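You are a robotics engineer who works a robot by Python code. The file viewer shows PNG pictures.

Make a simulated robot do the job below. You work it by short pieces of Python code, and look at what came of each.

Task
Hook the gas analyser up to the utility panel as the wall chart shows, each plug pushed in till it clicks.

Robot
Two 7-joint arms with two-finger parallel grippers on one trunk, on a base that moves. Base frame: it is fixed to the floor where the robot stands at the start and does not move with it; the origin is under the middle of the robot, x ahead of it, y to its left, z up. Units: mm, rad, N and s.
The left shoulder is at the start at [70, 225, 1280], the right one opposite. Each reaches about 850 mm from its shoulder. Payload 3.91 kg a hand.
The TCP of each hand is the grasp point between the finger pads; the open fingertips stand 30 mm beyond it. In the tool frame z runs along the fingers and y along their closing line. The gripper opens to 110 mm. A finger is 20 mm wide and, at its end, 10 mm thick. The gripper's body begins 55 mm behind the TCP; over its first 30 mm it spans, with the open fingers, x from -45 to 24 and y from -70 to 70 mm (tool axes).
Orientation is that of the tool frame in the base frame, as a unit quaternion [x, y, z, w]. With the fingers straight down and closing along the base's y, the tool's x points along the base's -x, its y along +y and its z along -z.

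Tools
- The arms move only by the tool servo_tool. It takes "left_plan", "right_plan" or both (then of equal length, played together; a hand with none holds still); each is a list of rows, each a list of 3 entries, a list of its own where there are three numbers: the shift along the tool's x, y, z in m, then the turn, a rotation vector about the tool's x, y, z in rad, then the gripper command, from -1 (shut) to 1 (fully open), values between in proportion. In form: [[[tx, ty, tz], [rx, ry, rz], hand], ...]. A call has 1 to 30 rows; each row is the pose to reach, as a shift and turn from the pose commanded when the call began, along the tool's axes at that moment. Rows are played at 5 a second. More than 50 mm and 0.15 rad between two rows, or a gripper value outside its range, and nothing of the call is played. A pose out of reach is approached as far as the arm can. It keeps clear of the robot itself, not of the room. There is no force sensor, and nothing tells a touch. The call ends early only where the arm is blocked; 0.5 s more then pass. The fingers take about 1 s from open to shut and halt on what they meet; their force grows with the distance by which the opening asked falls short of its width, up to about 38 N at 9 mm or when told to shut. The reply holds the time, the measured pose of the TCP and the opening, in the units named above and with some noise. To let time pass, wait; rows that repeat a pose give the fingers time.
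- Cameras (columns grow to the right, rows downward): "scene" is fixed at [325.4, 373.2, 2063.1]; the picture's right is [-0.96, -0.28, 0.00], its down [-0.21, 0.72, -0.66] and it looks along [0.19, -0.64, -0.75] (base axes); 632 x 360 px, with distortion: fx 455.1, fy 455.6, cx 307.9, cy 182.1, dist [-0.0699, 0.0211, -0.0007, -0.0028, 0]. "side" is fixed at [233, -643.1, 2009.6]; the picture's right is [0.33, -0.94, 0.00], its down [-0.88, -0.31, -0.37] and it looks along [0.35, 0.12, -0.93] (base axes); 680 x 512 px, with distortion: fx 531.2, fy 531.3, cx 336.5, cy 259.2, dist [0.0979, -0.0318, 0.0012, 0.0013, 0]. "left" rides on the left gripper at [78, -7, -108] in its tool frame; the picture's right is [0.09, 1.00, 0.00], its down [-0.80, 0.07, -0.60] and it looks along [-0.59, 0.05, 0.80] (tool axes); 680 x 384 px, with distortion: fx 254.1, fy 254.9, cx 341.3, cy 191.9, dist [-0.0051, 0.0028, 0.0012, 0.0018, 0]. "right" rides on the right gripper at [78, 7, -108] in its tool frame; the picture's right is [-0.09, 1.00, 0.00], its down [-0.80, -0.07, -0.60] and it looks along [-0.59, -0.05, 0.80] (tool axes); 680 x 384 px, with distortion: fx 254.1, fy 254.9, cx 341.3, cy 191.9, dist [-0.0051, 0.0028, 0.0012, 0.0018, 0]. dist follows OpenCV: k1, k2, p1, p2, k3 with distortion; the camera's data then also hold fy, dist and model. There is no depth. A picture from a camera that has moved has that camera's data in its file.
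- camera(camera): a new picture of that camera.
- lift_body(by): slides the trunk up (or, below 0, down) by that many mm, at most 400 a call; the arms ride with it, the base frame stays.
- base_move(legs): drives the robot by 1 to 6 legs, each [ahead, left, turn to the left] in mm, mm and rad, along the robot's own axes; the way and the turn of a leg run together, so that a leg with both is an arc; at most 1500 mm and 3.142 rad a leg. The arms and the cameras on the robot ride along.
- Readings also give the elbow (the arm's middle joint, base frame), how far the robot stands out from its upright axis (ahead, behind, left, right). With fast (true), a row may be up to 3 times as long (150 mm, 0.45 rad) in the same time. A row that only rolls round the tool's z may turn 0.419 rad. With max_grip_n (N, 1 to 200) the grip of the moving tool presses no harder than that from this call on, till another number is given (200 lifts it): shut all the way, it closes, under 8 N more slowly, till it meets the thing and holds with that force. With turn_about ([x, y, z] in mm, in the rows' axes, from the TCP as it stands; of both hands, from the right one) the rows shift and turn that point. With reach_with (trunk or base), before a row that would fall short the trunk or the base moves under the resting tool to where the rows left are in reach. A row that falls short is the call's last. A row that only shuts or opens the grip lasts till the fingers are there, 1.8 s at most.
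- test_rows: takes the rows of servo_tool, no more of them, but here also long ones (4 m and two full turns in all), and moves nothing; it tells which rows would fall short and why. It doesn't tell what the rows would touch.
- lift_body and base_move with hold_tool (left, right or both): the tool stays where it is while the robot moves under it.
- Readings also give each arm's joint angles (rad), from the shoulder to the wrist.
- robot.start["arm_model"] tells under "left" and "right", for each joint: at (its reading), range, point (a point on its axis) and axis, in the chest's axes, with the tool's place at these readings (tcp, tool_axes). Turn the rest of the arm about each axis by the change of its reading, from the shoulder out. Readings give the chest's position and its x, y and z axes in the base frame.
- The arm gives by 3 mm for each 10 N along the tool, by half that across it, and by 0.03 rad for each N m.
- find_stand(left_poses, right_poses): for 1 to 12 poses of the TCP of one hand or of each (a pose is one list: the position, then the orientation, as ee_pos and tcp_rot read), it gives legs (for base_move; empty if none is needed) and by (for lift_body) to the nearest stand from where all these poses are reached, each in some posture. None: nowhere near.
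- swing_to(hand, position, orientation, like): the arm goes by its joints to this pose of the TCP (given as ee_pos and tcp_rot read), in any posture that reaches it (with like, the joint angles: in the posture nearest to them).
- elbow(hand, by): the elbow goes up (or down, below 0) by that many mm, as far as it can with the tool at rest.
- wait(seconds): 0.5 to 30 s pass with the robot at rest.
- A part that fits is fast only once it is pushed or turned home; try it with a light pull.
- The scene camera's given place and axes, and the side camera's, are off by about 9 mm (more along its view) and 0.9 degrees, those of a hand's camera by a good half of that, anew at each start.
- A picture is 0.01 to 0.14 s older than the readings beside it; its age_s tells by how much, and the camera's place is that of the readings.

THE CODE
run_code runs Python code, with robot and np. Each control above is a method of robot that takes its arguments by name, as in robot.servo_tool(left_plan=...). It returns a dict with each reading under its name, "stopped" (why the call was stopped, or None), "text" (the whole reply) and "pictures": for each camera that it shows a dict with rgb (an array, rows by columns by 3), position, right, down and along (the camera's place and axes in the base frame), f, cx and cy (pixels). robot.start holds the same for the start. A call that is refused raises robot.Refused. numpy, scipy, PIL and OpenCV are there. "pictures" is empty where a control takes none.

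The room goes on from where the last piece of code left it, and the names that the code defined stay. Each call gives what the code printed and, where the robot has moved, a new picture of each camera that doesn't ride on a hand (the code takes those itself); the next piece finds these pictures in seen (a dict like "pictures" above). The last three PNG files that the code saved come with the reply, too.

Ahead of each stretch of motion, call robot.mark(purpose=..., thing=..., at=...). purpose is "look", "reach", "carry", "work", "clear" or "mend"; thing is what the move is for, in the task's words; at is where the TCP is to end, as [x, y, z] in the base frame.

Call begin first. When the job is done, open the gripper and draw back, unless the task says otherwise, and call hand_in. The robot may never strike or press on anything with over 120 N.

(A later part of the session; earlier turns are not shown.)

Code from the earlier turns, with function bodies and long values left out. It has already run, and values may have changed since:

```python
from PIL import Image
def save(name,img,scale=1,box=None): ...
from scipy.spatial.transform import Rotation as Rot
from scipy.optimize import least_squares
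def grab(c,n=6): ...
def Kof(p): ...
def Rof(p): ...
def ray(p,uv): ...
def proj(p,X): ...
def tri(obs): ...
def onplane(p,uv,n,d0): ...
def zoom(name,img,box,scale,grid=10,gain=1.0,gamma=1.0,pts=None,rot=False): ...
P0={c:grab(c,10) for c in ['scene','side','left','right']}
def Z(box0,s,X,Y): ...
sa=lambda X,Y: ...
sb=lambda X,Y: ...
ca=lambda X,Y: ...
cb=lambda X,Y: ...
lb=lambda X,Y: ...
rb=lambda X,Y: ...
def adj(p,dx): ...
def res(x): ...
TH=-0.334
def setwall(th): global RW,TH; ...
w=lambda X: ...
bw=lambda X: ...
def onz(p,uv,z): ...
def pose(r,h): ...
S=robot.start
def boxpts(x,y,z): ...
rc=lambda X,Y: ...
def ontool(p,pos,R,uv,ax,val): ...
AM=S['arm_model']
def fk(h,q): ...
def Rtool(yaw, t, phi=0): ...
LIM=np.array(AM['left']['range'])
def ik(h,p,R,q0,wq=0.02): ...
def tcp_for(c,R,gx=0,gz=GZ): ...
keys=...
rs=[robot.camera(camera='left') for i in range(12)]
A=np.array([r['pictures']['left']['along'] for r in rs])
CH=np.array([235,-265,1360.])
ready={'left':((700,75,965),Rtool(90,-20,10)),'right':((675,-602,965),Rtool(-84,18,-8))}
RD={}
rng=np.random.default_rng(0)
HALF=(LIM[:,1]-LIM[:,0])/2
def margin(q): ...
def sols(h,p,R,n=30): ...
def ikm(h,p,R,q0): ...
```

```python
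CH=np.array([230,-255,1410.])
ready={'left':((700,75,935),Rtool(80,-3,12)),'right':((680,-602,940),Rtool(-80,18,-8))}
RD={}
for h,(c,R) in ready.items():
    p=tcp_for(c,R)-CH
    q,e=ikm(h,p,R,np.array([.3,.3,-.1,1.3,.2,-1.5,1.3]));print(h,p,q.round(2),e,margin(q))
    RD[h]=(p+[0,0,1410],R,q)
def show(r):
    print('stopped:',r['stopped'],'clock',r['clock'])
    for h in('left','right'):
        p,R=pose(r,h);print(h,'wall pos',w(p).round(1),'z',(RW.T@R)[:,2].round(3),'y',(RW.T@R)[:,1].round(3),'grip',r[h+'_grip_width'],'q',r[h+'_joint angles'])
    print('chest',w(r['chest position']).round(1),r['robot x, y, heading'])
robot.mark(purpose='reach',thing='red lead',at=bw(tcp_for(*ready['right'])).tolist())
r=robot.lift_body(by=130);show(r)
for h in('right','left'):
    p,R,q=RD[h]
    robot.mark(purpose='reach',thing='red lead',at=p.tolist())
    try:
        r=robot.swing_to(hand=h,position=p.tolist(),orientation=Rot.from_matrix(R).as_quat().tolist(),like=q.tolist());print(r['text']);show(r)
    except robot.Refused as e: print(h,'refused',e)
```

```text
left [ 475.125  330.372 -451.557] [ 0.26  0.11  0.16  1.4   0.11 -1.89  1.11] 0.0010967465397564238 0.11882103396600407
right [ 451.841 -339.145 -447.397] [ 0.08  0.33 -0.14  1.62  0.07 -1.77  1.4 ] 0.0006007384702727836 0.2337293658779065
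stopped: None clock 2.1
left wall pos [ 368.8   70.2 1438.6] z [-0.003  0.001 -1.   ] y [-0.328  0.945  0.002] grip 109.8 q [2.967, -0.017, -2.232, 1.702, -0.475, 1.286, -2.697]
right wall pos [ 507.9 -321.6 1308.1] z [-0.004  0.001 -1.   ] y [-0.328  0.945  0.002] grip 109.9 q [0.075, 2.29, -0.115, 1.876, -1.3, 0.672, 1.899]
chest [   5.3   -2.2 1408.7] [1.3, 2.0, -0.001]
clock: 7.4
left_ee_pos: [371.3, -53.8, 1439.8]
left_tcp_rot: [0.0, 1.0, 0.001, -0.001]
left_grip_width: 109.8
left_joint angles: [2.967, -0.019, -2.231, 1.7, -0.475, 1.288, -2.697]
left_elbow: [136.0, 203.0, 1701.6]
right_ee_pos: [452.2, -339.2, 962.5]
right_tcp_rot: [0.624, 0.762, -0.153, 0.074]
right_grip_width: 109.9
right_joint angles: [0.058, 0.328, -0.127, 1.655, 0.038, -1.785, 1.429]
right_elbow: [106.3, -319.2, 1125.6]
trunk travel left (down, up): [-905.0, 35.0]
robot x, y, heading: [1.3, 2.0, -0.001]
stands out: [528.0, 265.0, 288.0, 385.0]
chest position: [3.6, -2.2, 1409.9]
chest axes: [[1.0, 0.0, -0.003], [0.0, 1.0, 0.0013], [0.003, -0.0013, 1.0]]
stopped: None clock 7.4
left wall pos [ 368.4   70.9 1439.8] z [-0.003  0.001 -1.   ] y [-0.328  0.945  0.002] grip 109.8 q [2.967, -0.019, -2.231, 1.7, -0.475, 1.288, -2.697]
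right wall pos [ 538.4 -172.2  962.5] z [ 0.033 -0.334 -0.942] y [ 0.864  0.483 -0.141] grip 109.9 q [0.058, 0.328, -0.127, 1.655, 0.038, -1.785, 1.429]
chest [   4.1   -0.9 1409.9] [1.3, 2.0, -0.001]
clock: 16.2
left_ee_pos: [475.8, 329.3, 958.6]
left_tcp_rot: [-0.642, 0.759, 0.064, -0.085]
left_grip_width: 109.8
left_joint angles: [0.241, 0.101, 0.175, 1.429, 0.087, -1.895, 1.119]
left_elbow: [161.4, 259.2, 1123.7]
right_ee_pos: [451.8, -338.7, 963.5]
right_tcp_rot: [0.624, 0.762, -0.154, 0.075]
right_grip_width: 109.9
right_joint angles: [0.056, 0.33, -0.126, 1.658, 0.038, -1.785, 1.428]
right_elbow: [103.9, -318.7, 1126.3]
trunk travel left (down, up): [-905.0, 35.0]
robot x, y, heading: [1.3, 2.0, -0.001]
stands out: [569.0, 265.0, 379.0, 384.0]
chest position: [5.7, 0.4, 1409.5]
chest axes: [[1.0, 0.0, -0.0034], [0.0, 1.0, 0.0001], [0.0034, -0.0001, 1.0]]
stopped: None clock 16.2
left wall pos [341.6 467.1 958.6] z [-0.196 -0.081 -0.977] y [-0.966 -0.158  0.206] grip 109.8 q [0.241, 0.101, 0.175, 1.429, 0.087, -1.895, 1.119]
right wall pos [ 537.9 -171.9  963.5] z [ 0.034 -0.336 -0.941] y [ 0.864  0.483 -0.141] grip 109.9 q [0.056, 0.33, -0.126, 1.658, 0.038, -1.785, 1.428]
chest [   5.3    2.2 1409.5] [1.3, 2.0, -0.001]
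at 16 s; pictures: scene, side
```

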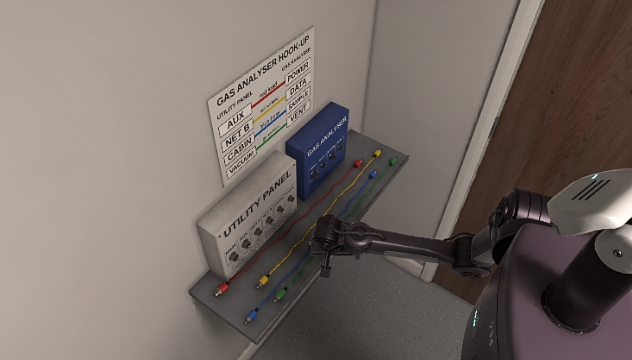

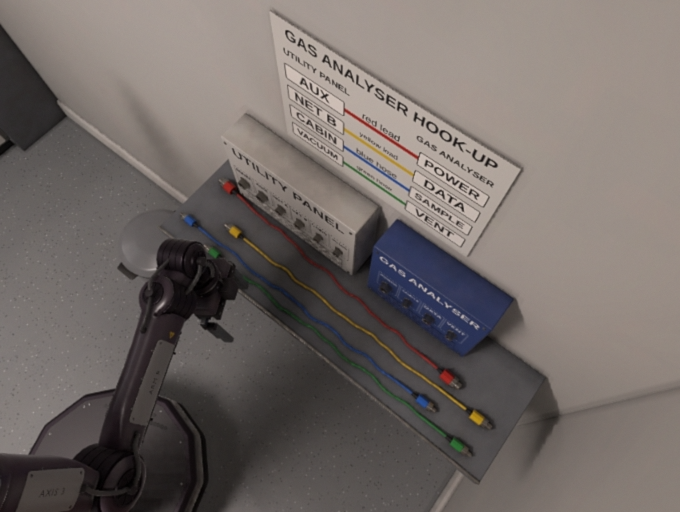

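```python
P1={c:grab(c,6) for c in ['scene','side','left','right']};r1=r
for h in('left','right'):
    p,R=pose(r,h);print(h,(P1[h]['position']-p)@R, P1[h]['position']-Rof(P1[h])@(Rof(P0[h]).T@pose(S,h)[1])@np.array([78,-7 if h=='left' else 7,-108]),RD[h][0])
om=TH;D=bw([228,-255,0])[:2]
def Vm(o): return np.array([[np.sin(o)/o,-(1-np.cos(o))/o],[(1-np.cos(o))/o,np.sin(o)/o]])
uv=np.linalg.solve(Vm(om),D);print(uv)
for s_ in np.linspace(.1,1,6):
    t=np.r_[Vm(om*s_)@(uv*s_),0];Rz=Rot.from_euler('z',om*s_).as_matrix()
    print([w(t+Rz@(pose(r,h)[0]+pose(r,h)[1]@np.array([0,70*sg,0]))).round(0) for h,sg in(('left',-1),('right',1))])
robot.mark(purpose='reach',thing='red lead',at=bw(tcp_for(*ready['left'])).tolist())
r=robot.base_move(legs=[[float(uv[0]),float(uv[1]),om]]);print(r['text']);show(r)
P2={c:grab(c,6) for c in ['scene','side','left','right']};r2=r
save('a.png',P1['right']['rgb'],2);save('b.png',P2['left']['rgb'],2);save('c.png',P2['right']['rgb'],2)
```

```text
left [  76.48    -7.734 -107.65 ] [476.104 330.386 957.924] [475.125 330.372 958.443]
right [  78.152    8.603 -107.601] [ 453.158 -338.128  962.447] [ 451.841 -339.145  962.603]
[ 183.291 -290.701]
[array([451., 442., 944.]), array([ 620., -180.,  954.])]
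[array([524., 374., 944.]), array([ 655., -257.,  954.])]
[array([593., 302., 944.]), array([ 686., -336.,  954.])]
[array([657., 226., 944.]), array([ 711., -416.,  954.])]
[array([717., 146., 944.]), array([ 732., -498.,  954.])]
[array([771.,  63., 944.]), array([ 748., -582.,  954.])]
clock: 23.9
left_ee_pos: [688.5, -165.7, 959.4]
left_tcp_rot: [-0.503, 0.858, 0.073, -0.074]
left_grip_width: 109.8
left_joint angles: [0.234, 0.096, 0.185, 1.443, 0.087, -1.895, 1.114]
left_elbow: [365.0, -127.0, 1126.2]
right_ee_pos: [439.6, -787.4, 963.5]
right_tcp_rot: [0.747, 0.643, -0.164, 0.047]
right_grip_width: 109.9
right_joint angles: [0.056, 0.33, -0.126, 1.658, 0.038, -1.785, 1.428]
right_elbow: [116.2, -651.1, 1125.9]
trunk travel left (down, up): [-904.0, 36.0]
robot x, y, heading: [127.0, -315.2, -0.348]
stands out: [566.0, 265.0, 382.0, 384.0]
chest position: [133.6, -317.0, 1409.7]
chest axes: [[0.9403, -0.3404, -0.0035], [0.3404, 0.9403, 0.0002], [0.0032, -0.0013, 1.0]]
stopped in leg 1: the robot was blocked (the scanner: something stands in an arm's way); the commanded pose is now the measured one
stopped: stopped in leg 1: the robot was blocked (the scanner: something stands in an arm's way); the commanded pose is now the measured one clock 23.9
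left wall pos [704.8  69.2 959.4] z [-0.206 -0.018 -0.978] y [-0.964  0.177  0.2  ] grip 109.8 q [0.234, 0.096, 0.185, 1.443, 0.087, -1.895, 1.114]
right wall pos [ 673.4 -599.8  963.5] z [-0.082 -0.326 -0.942] y [ 0.977  0.16  -0.141] grip 109.9 q [0.056, 0.33, -0.126, 1.658, 0.038, -1.785, 1.428]
chest [ 230.1 -255.7 1409.7] [127.0, -315.2, -0.348]
at 24 s; pictures: scene, side, a.png, b.png, c.png
```

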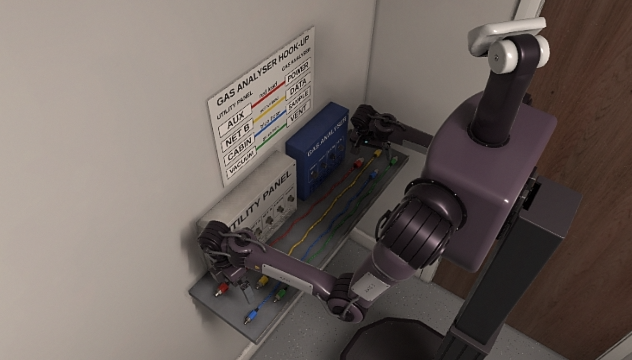

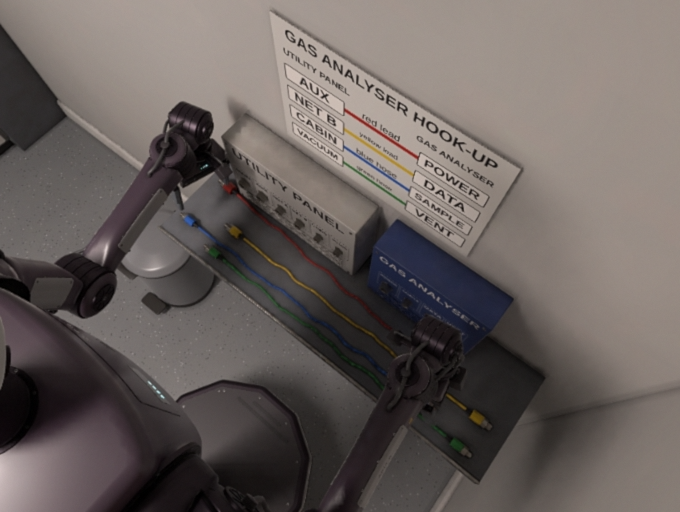

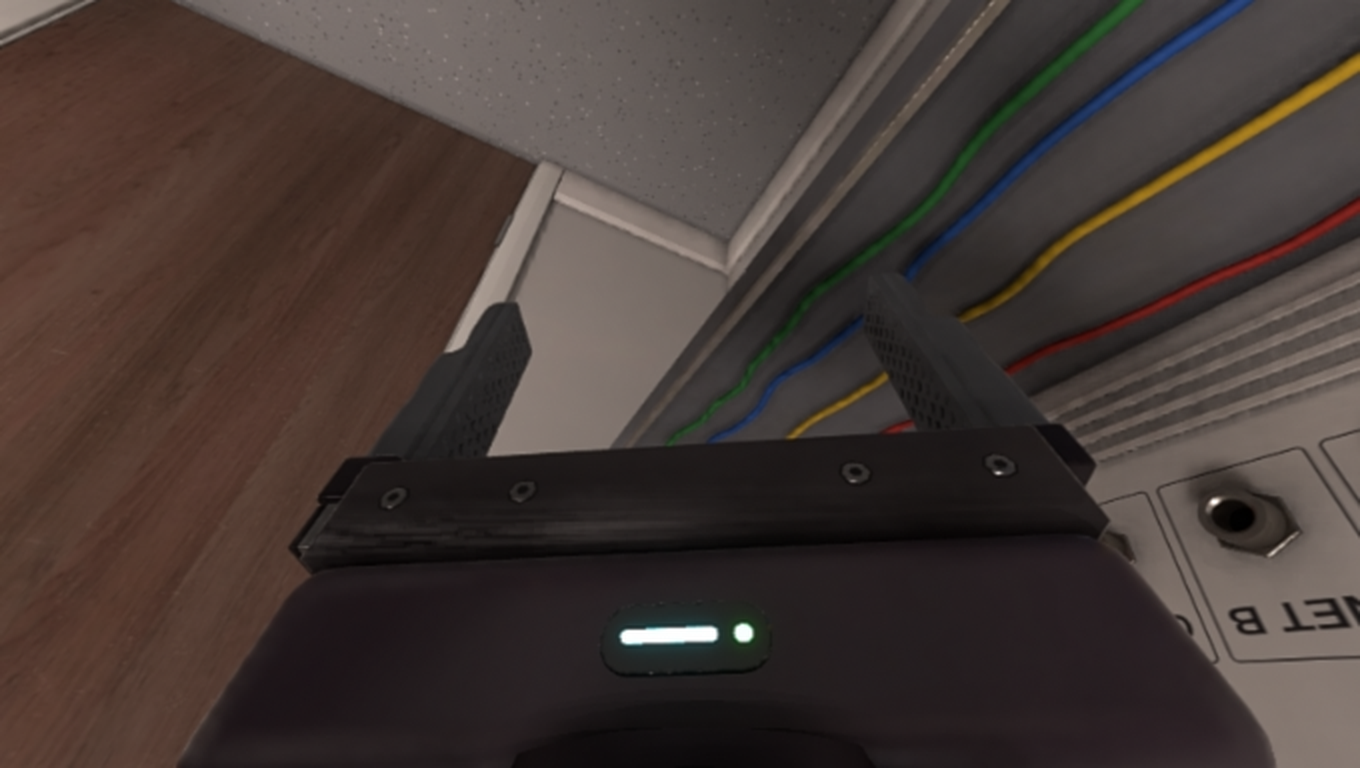

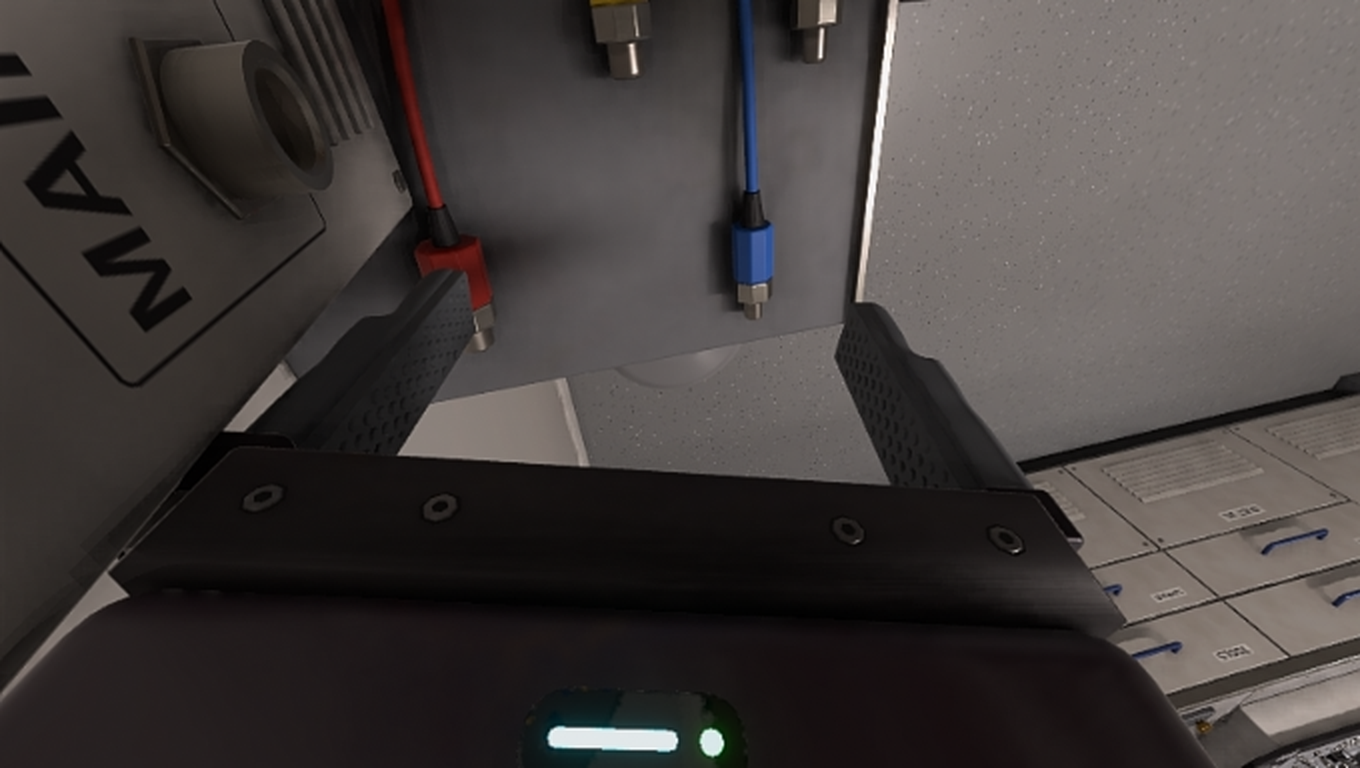

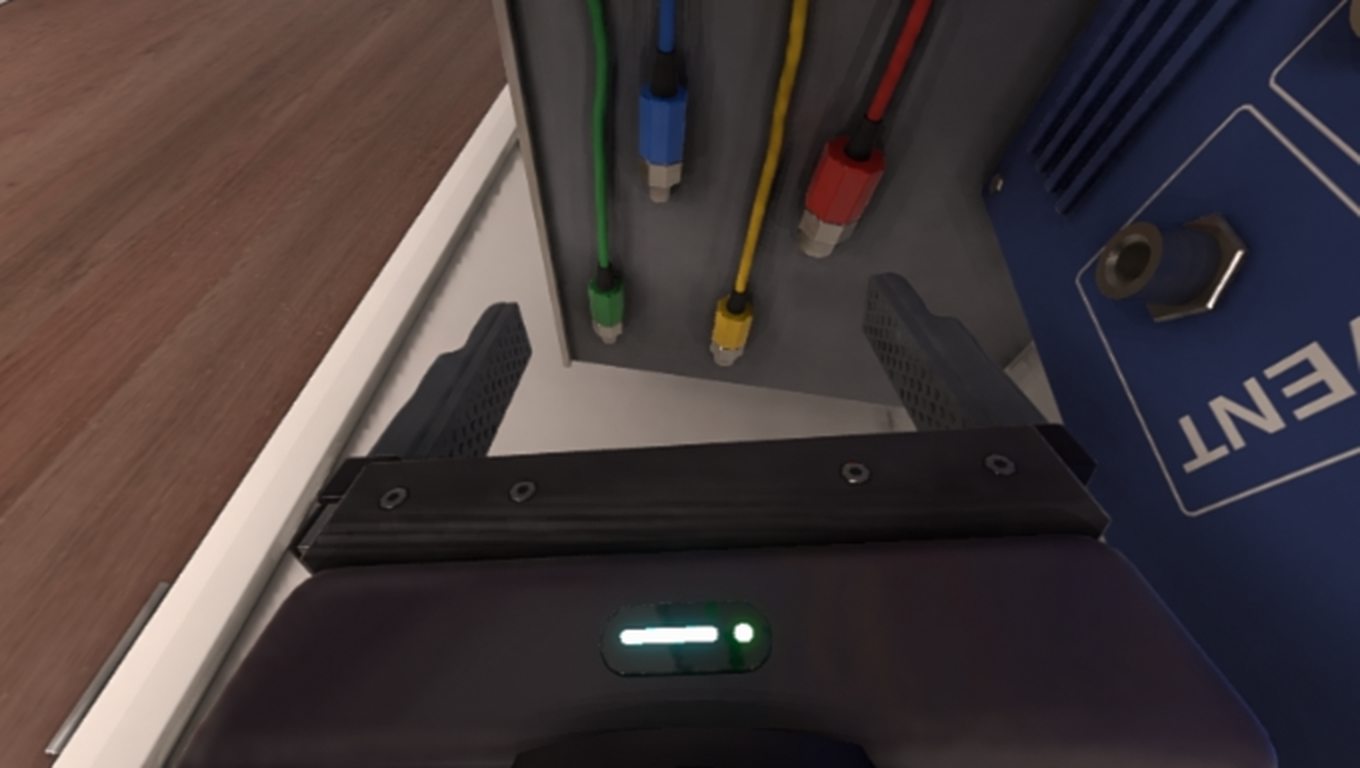

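```python
zoom('a.png',P2['left']['rgb'],(50,0,270,200),7,gain=2.2,gamma=.8)
zoom('b.png',P2['left']['rgb'],(280,0,460,190),7,gain=2,gamma=.8)
zoom('c.png',P2['right']['rgb'],(270,10,460,195),7,gain=1.8,gamma=.8)
```

```text
at 24 s; pictures: a.png, b.png, c.png
```

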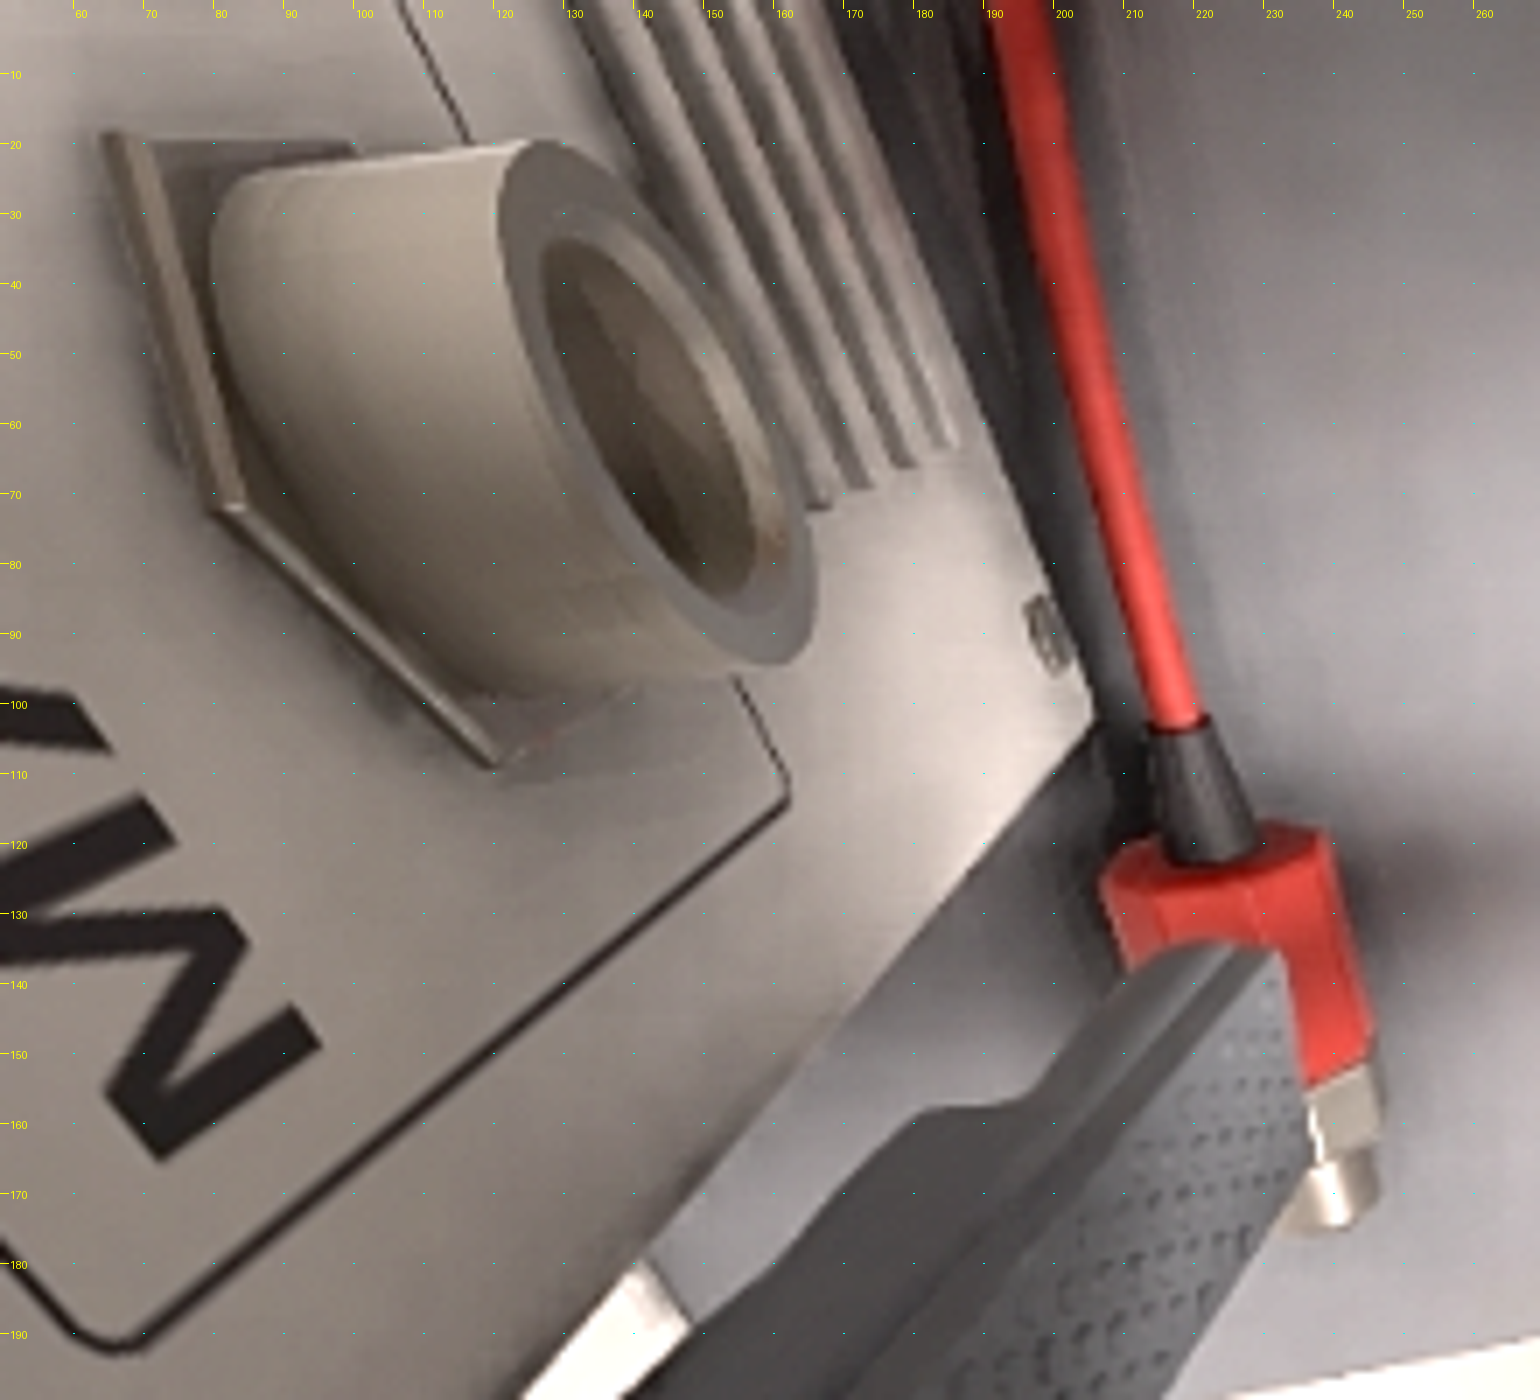

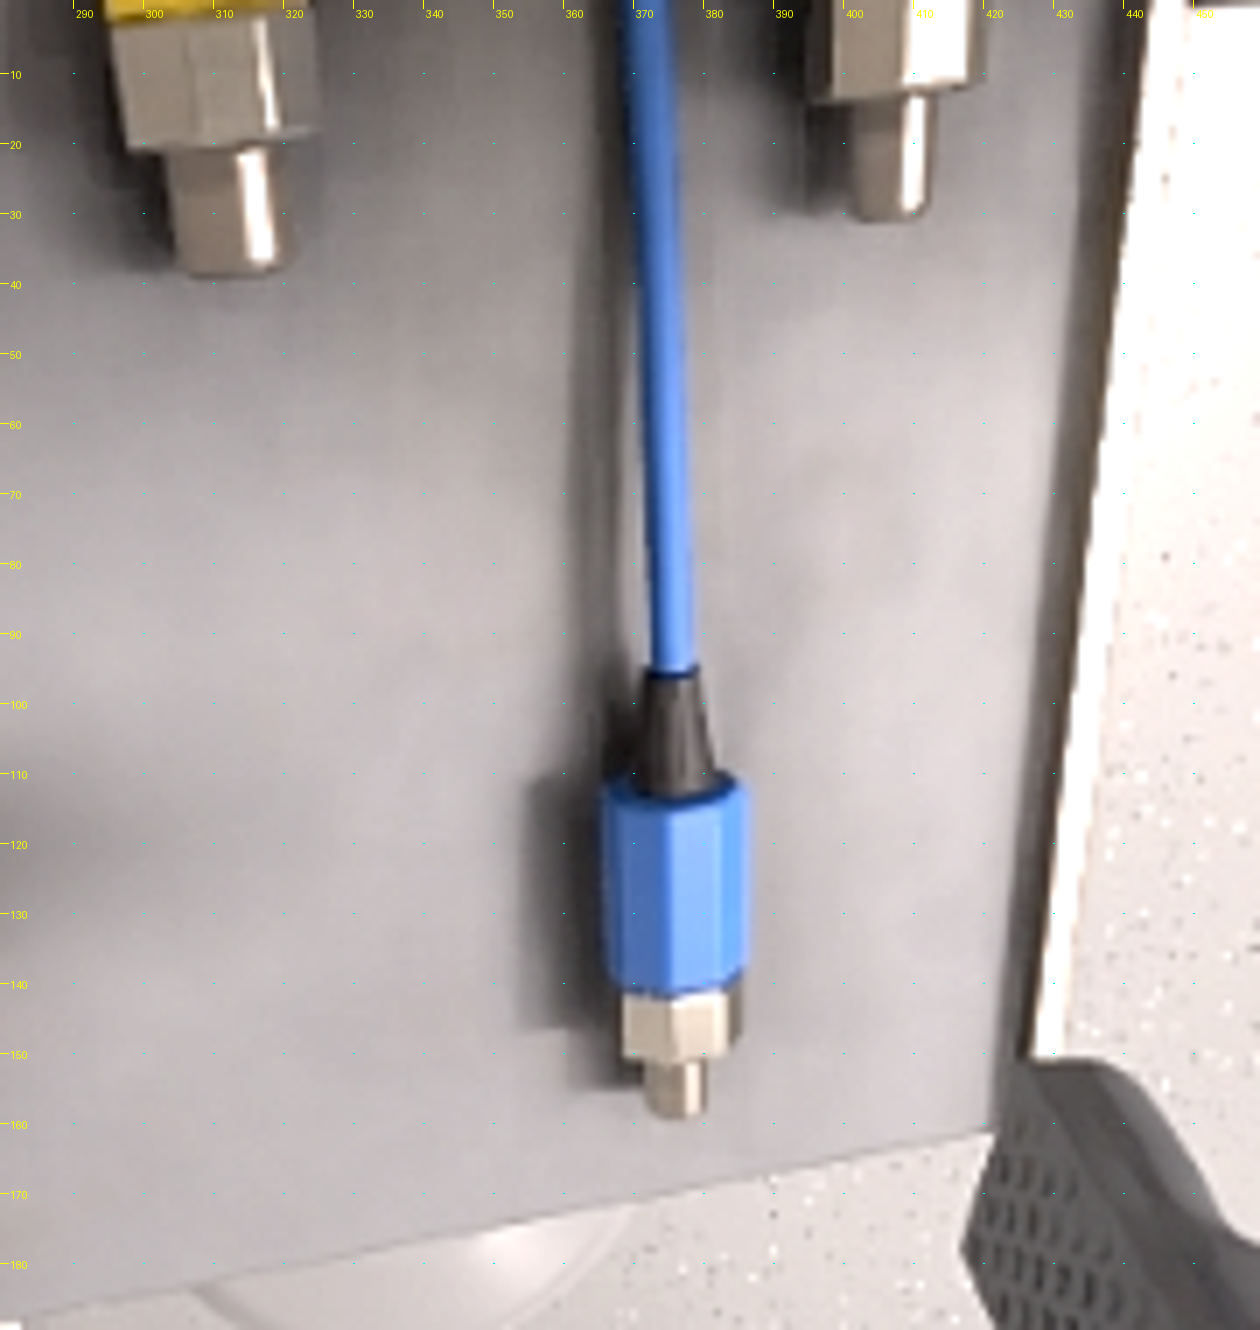

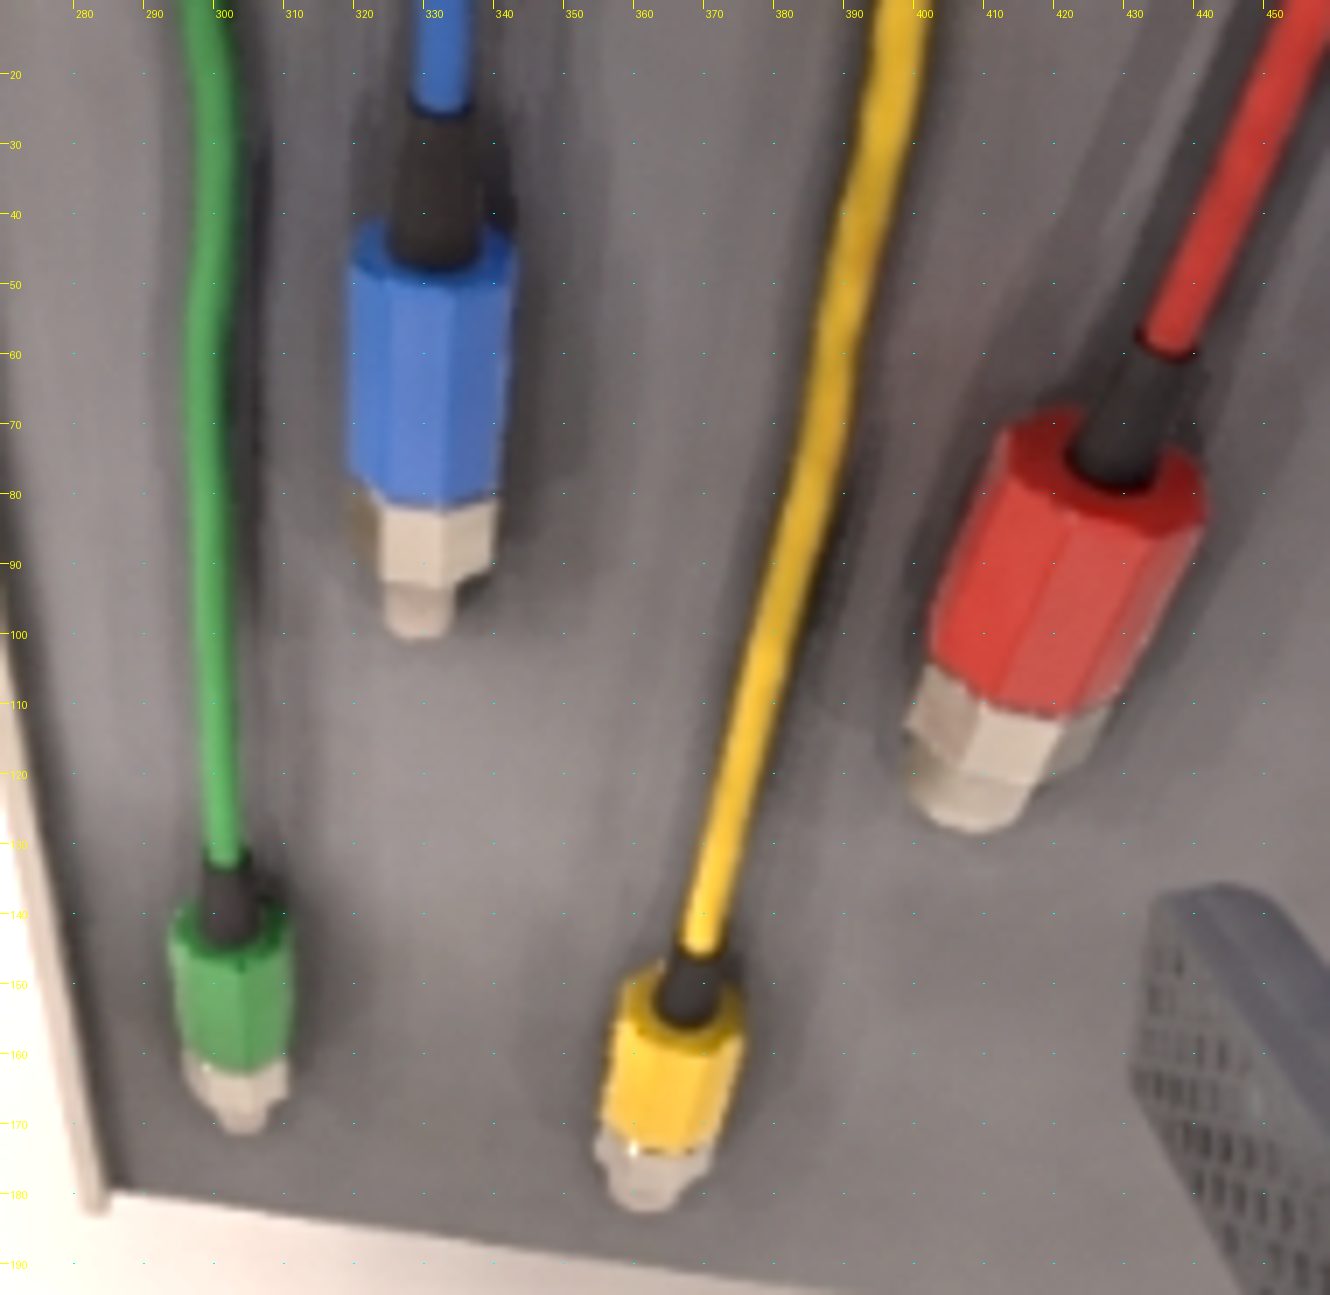

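```python
zoom('a.png',P2['right']['rgb'],(480,20,680,270),6,gain=1.8,gamma=.8)
zoom('b.png',P1['right']['rgb'],(540,190,680,340),8,gain=1.8,gamma=.8)
save('c.png',P1['left']['rgb'],2)
```

```text
at 24 s; pictures: a.png, b.png, c.png
```

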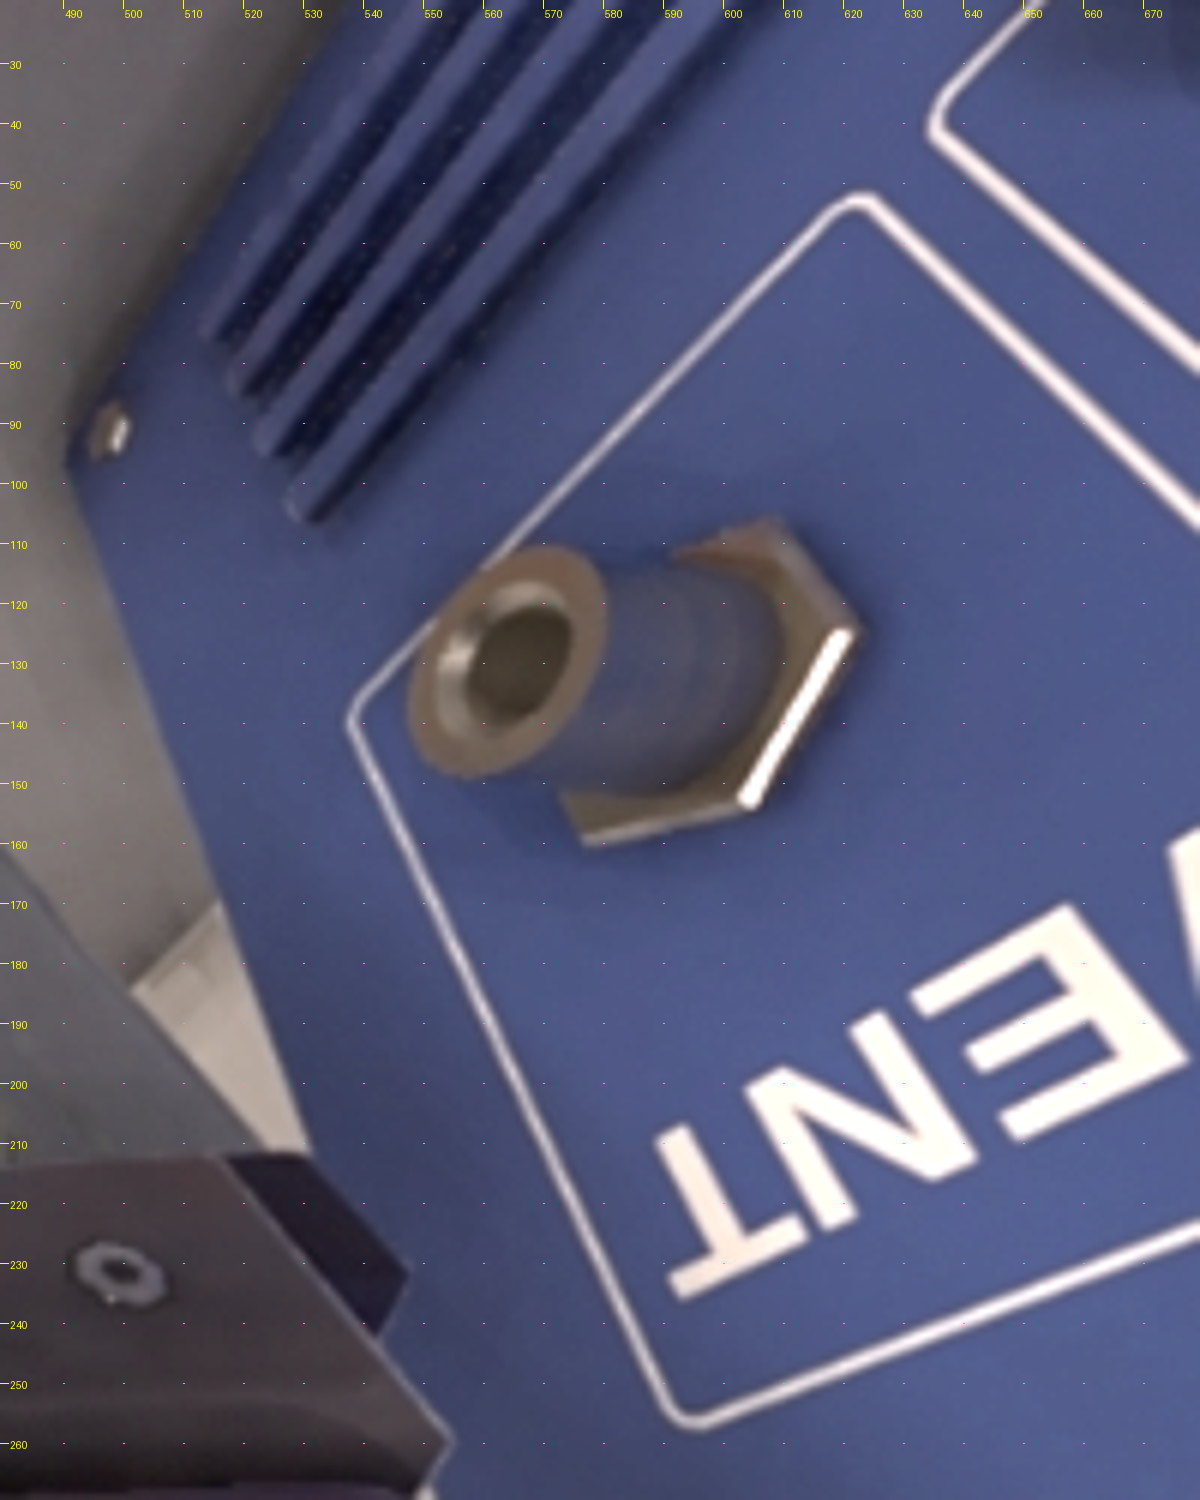

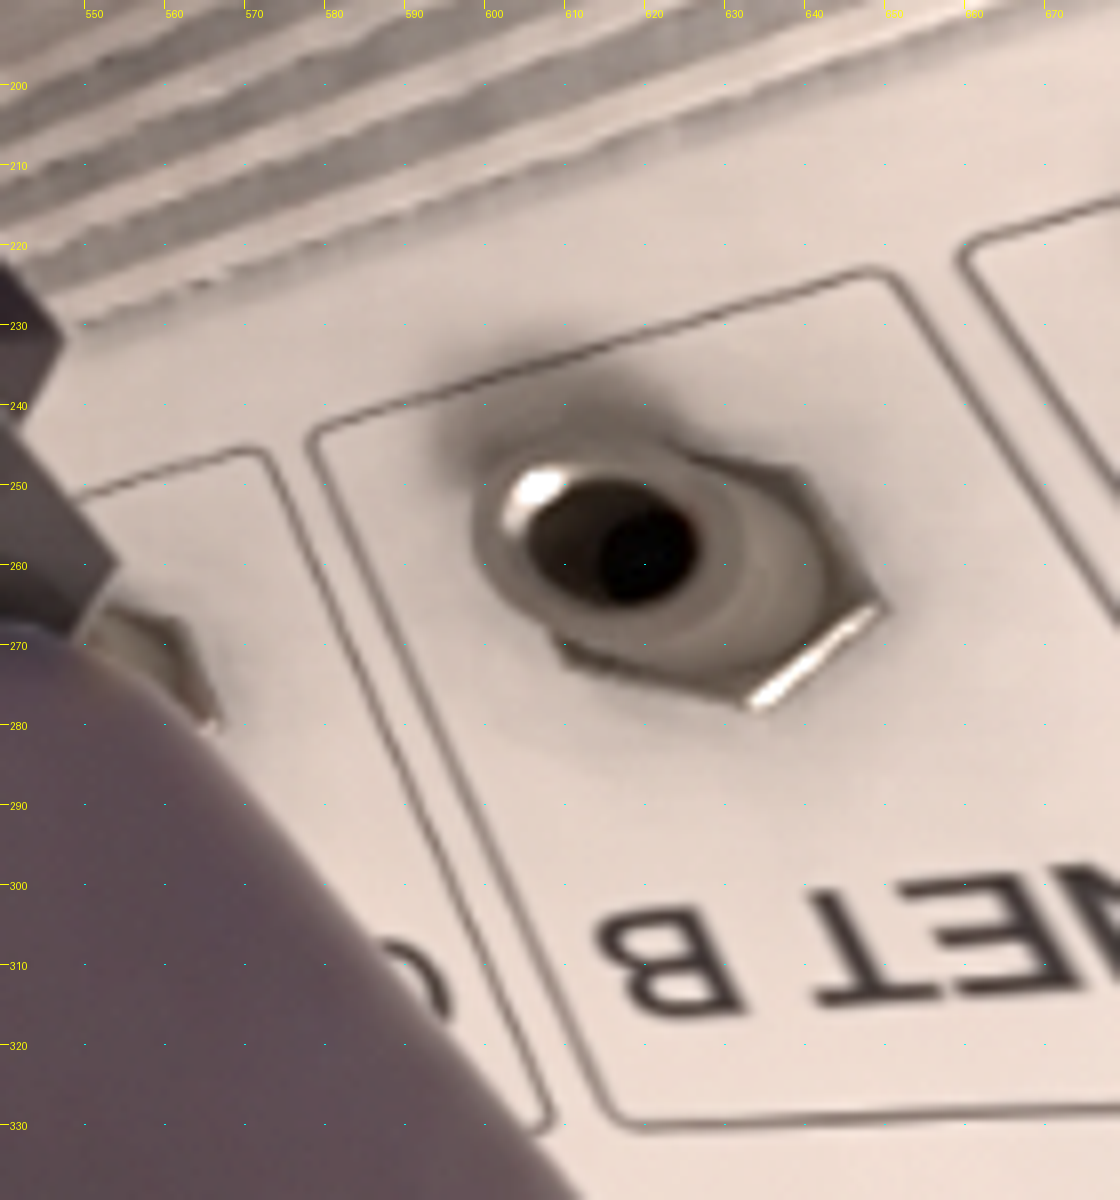

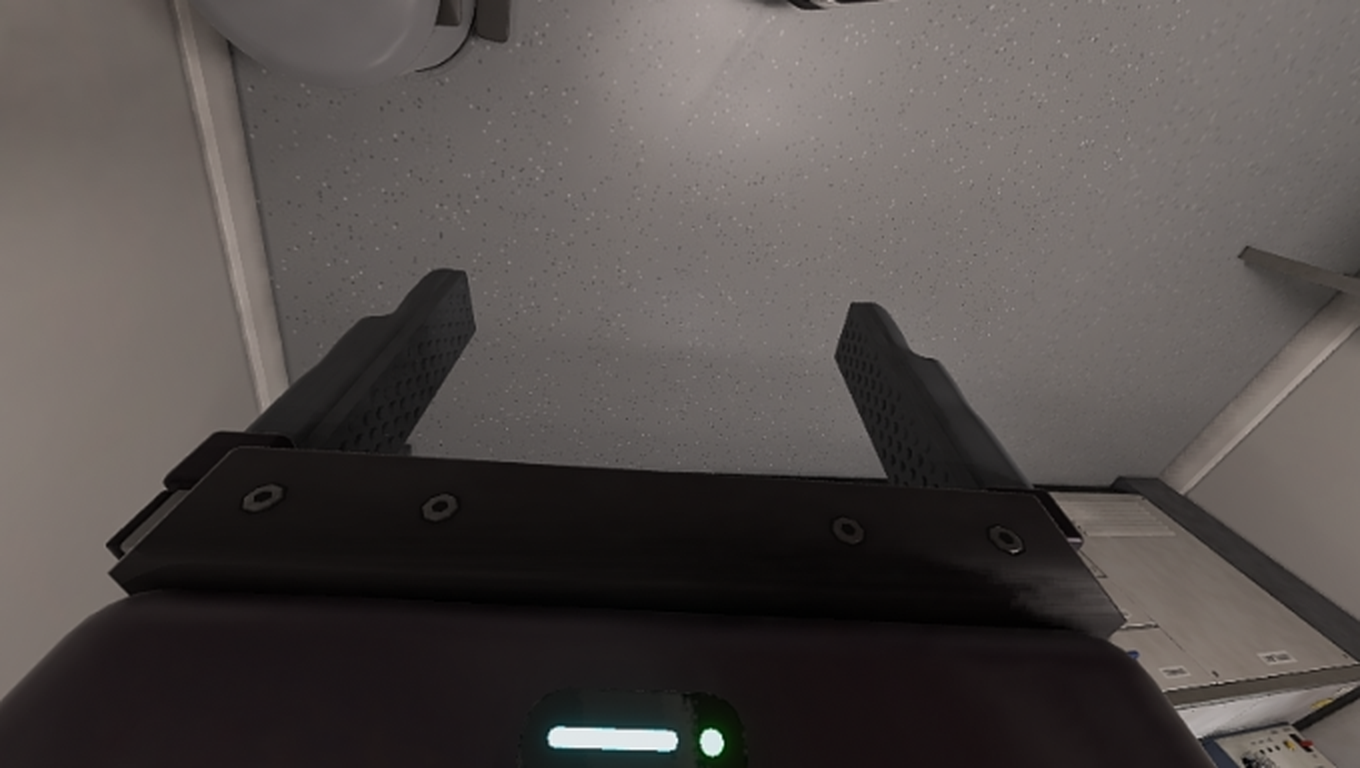

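```python
def cat(name,ims,ax=0):
    Wd=sum(i.width for i in ims) if ax==0 else max(i.width for i in ims)
    H=max(i.height for i in ims) if ax==0 else sum(i.height for i in ims)
    o=Image.new('RGB',(Wd,H));k=0
    for i in ims:
        o.paste(i,(k,0) if ax==0 else (0,k));k+=i.width if ax==0 else i.height
    if name:o.save(name)
    return o
cat('a.png',[zoom(None,P1['left']['rgb'],(100,120,250,290),5,gain=2.5,gamma=.8),zoom(None,P1['left']['rgb'],(405,130,555,300),5,gain=2.5,gamma=.8)])
cat('b.png',[zoom(None,P2['right']['rgb'],(135,120,285,290),5,gain=2,gamma=.8),zoom(None,P2['right']['rgb'],(410,110,560,280),5,gain=2,gamma=.8)])
cat('c.png',[zoom(None,P1['left']['rgb'],(200,125,250,175),12,gain=2.5,gamma=.8),zoom(None,P1['left']['rgb'],(405,140,455,190),12,gain=2.5,gamma=.8)])
a=cat(None,[zoom(None,P2['right']['rgb'],(230,140,280,190),12,gain=2,gamma=.8),zoom(None,P2['right']['rgb'],(420,125,470,175),12,gain=2,gamma=.8)])
cat('c.png',[Image.open('c.png').copy(),a],1)
```

```text
at 24 s; pictures: a.png, b.png, c.png
```

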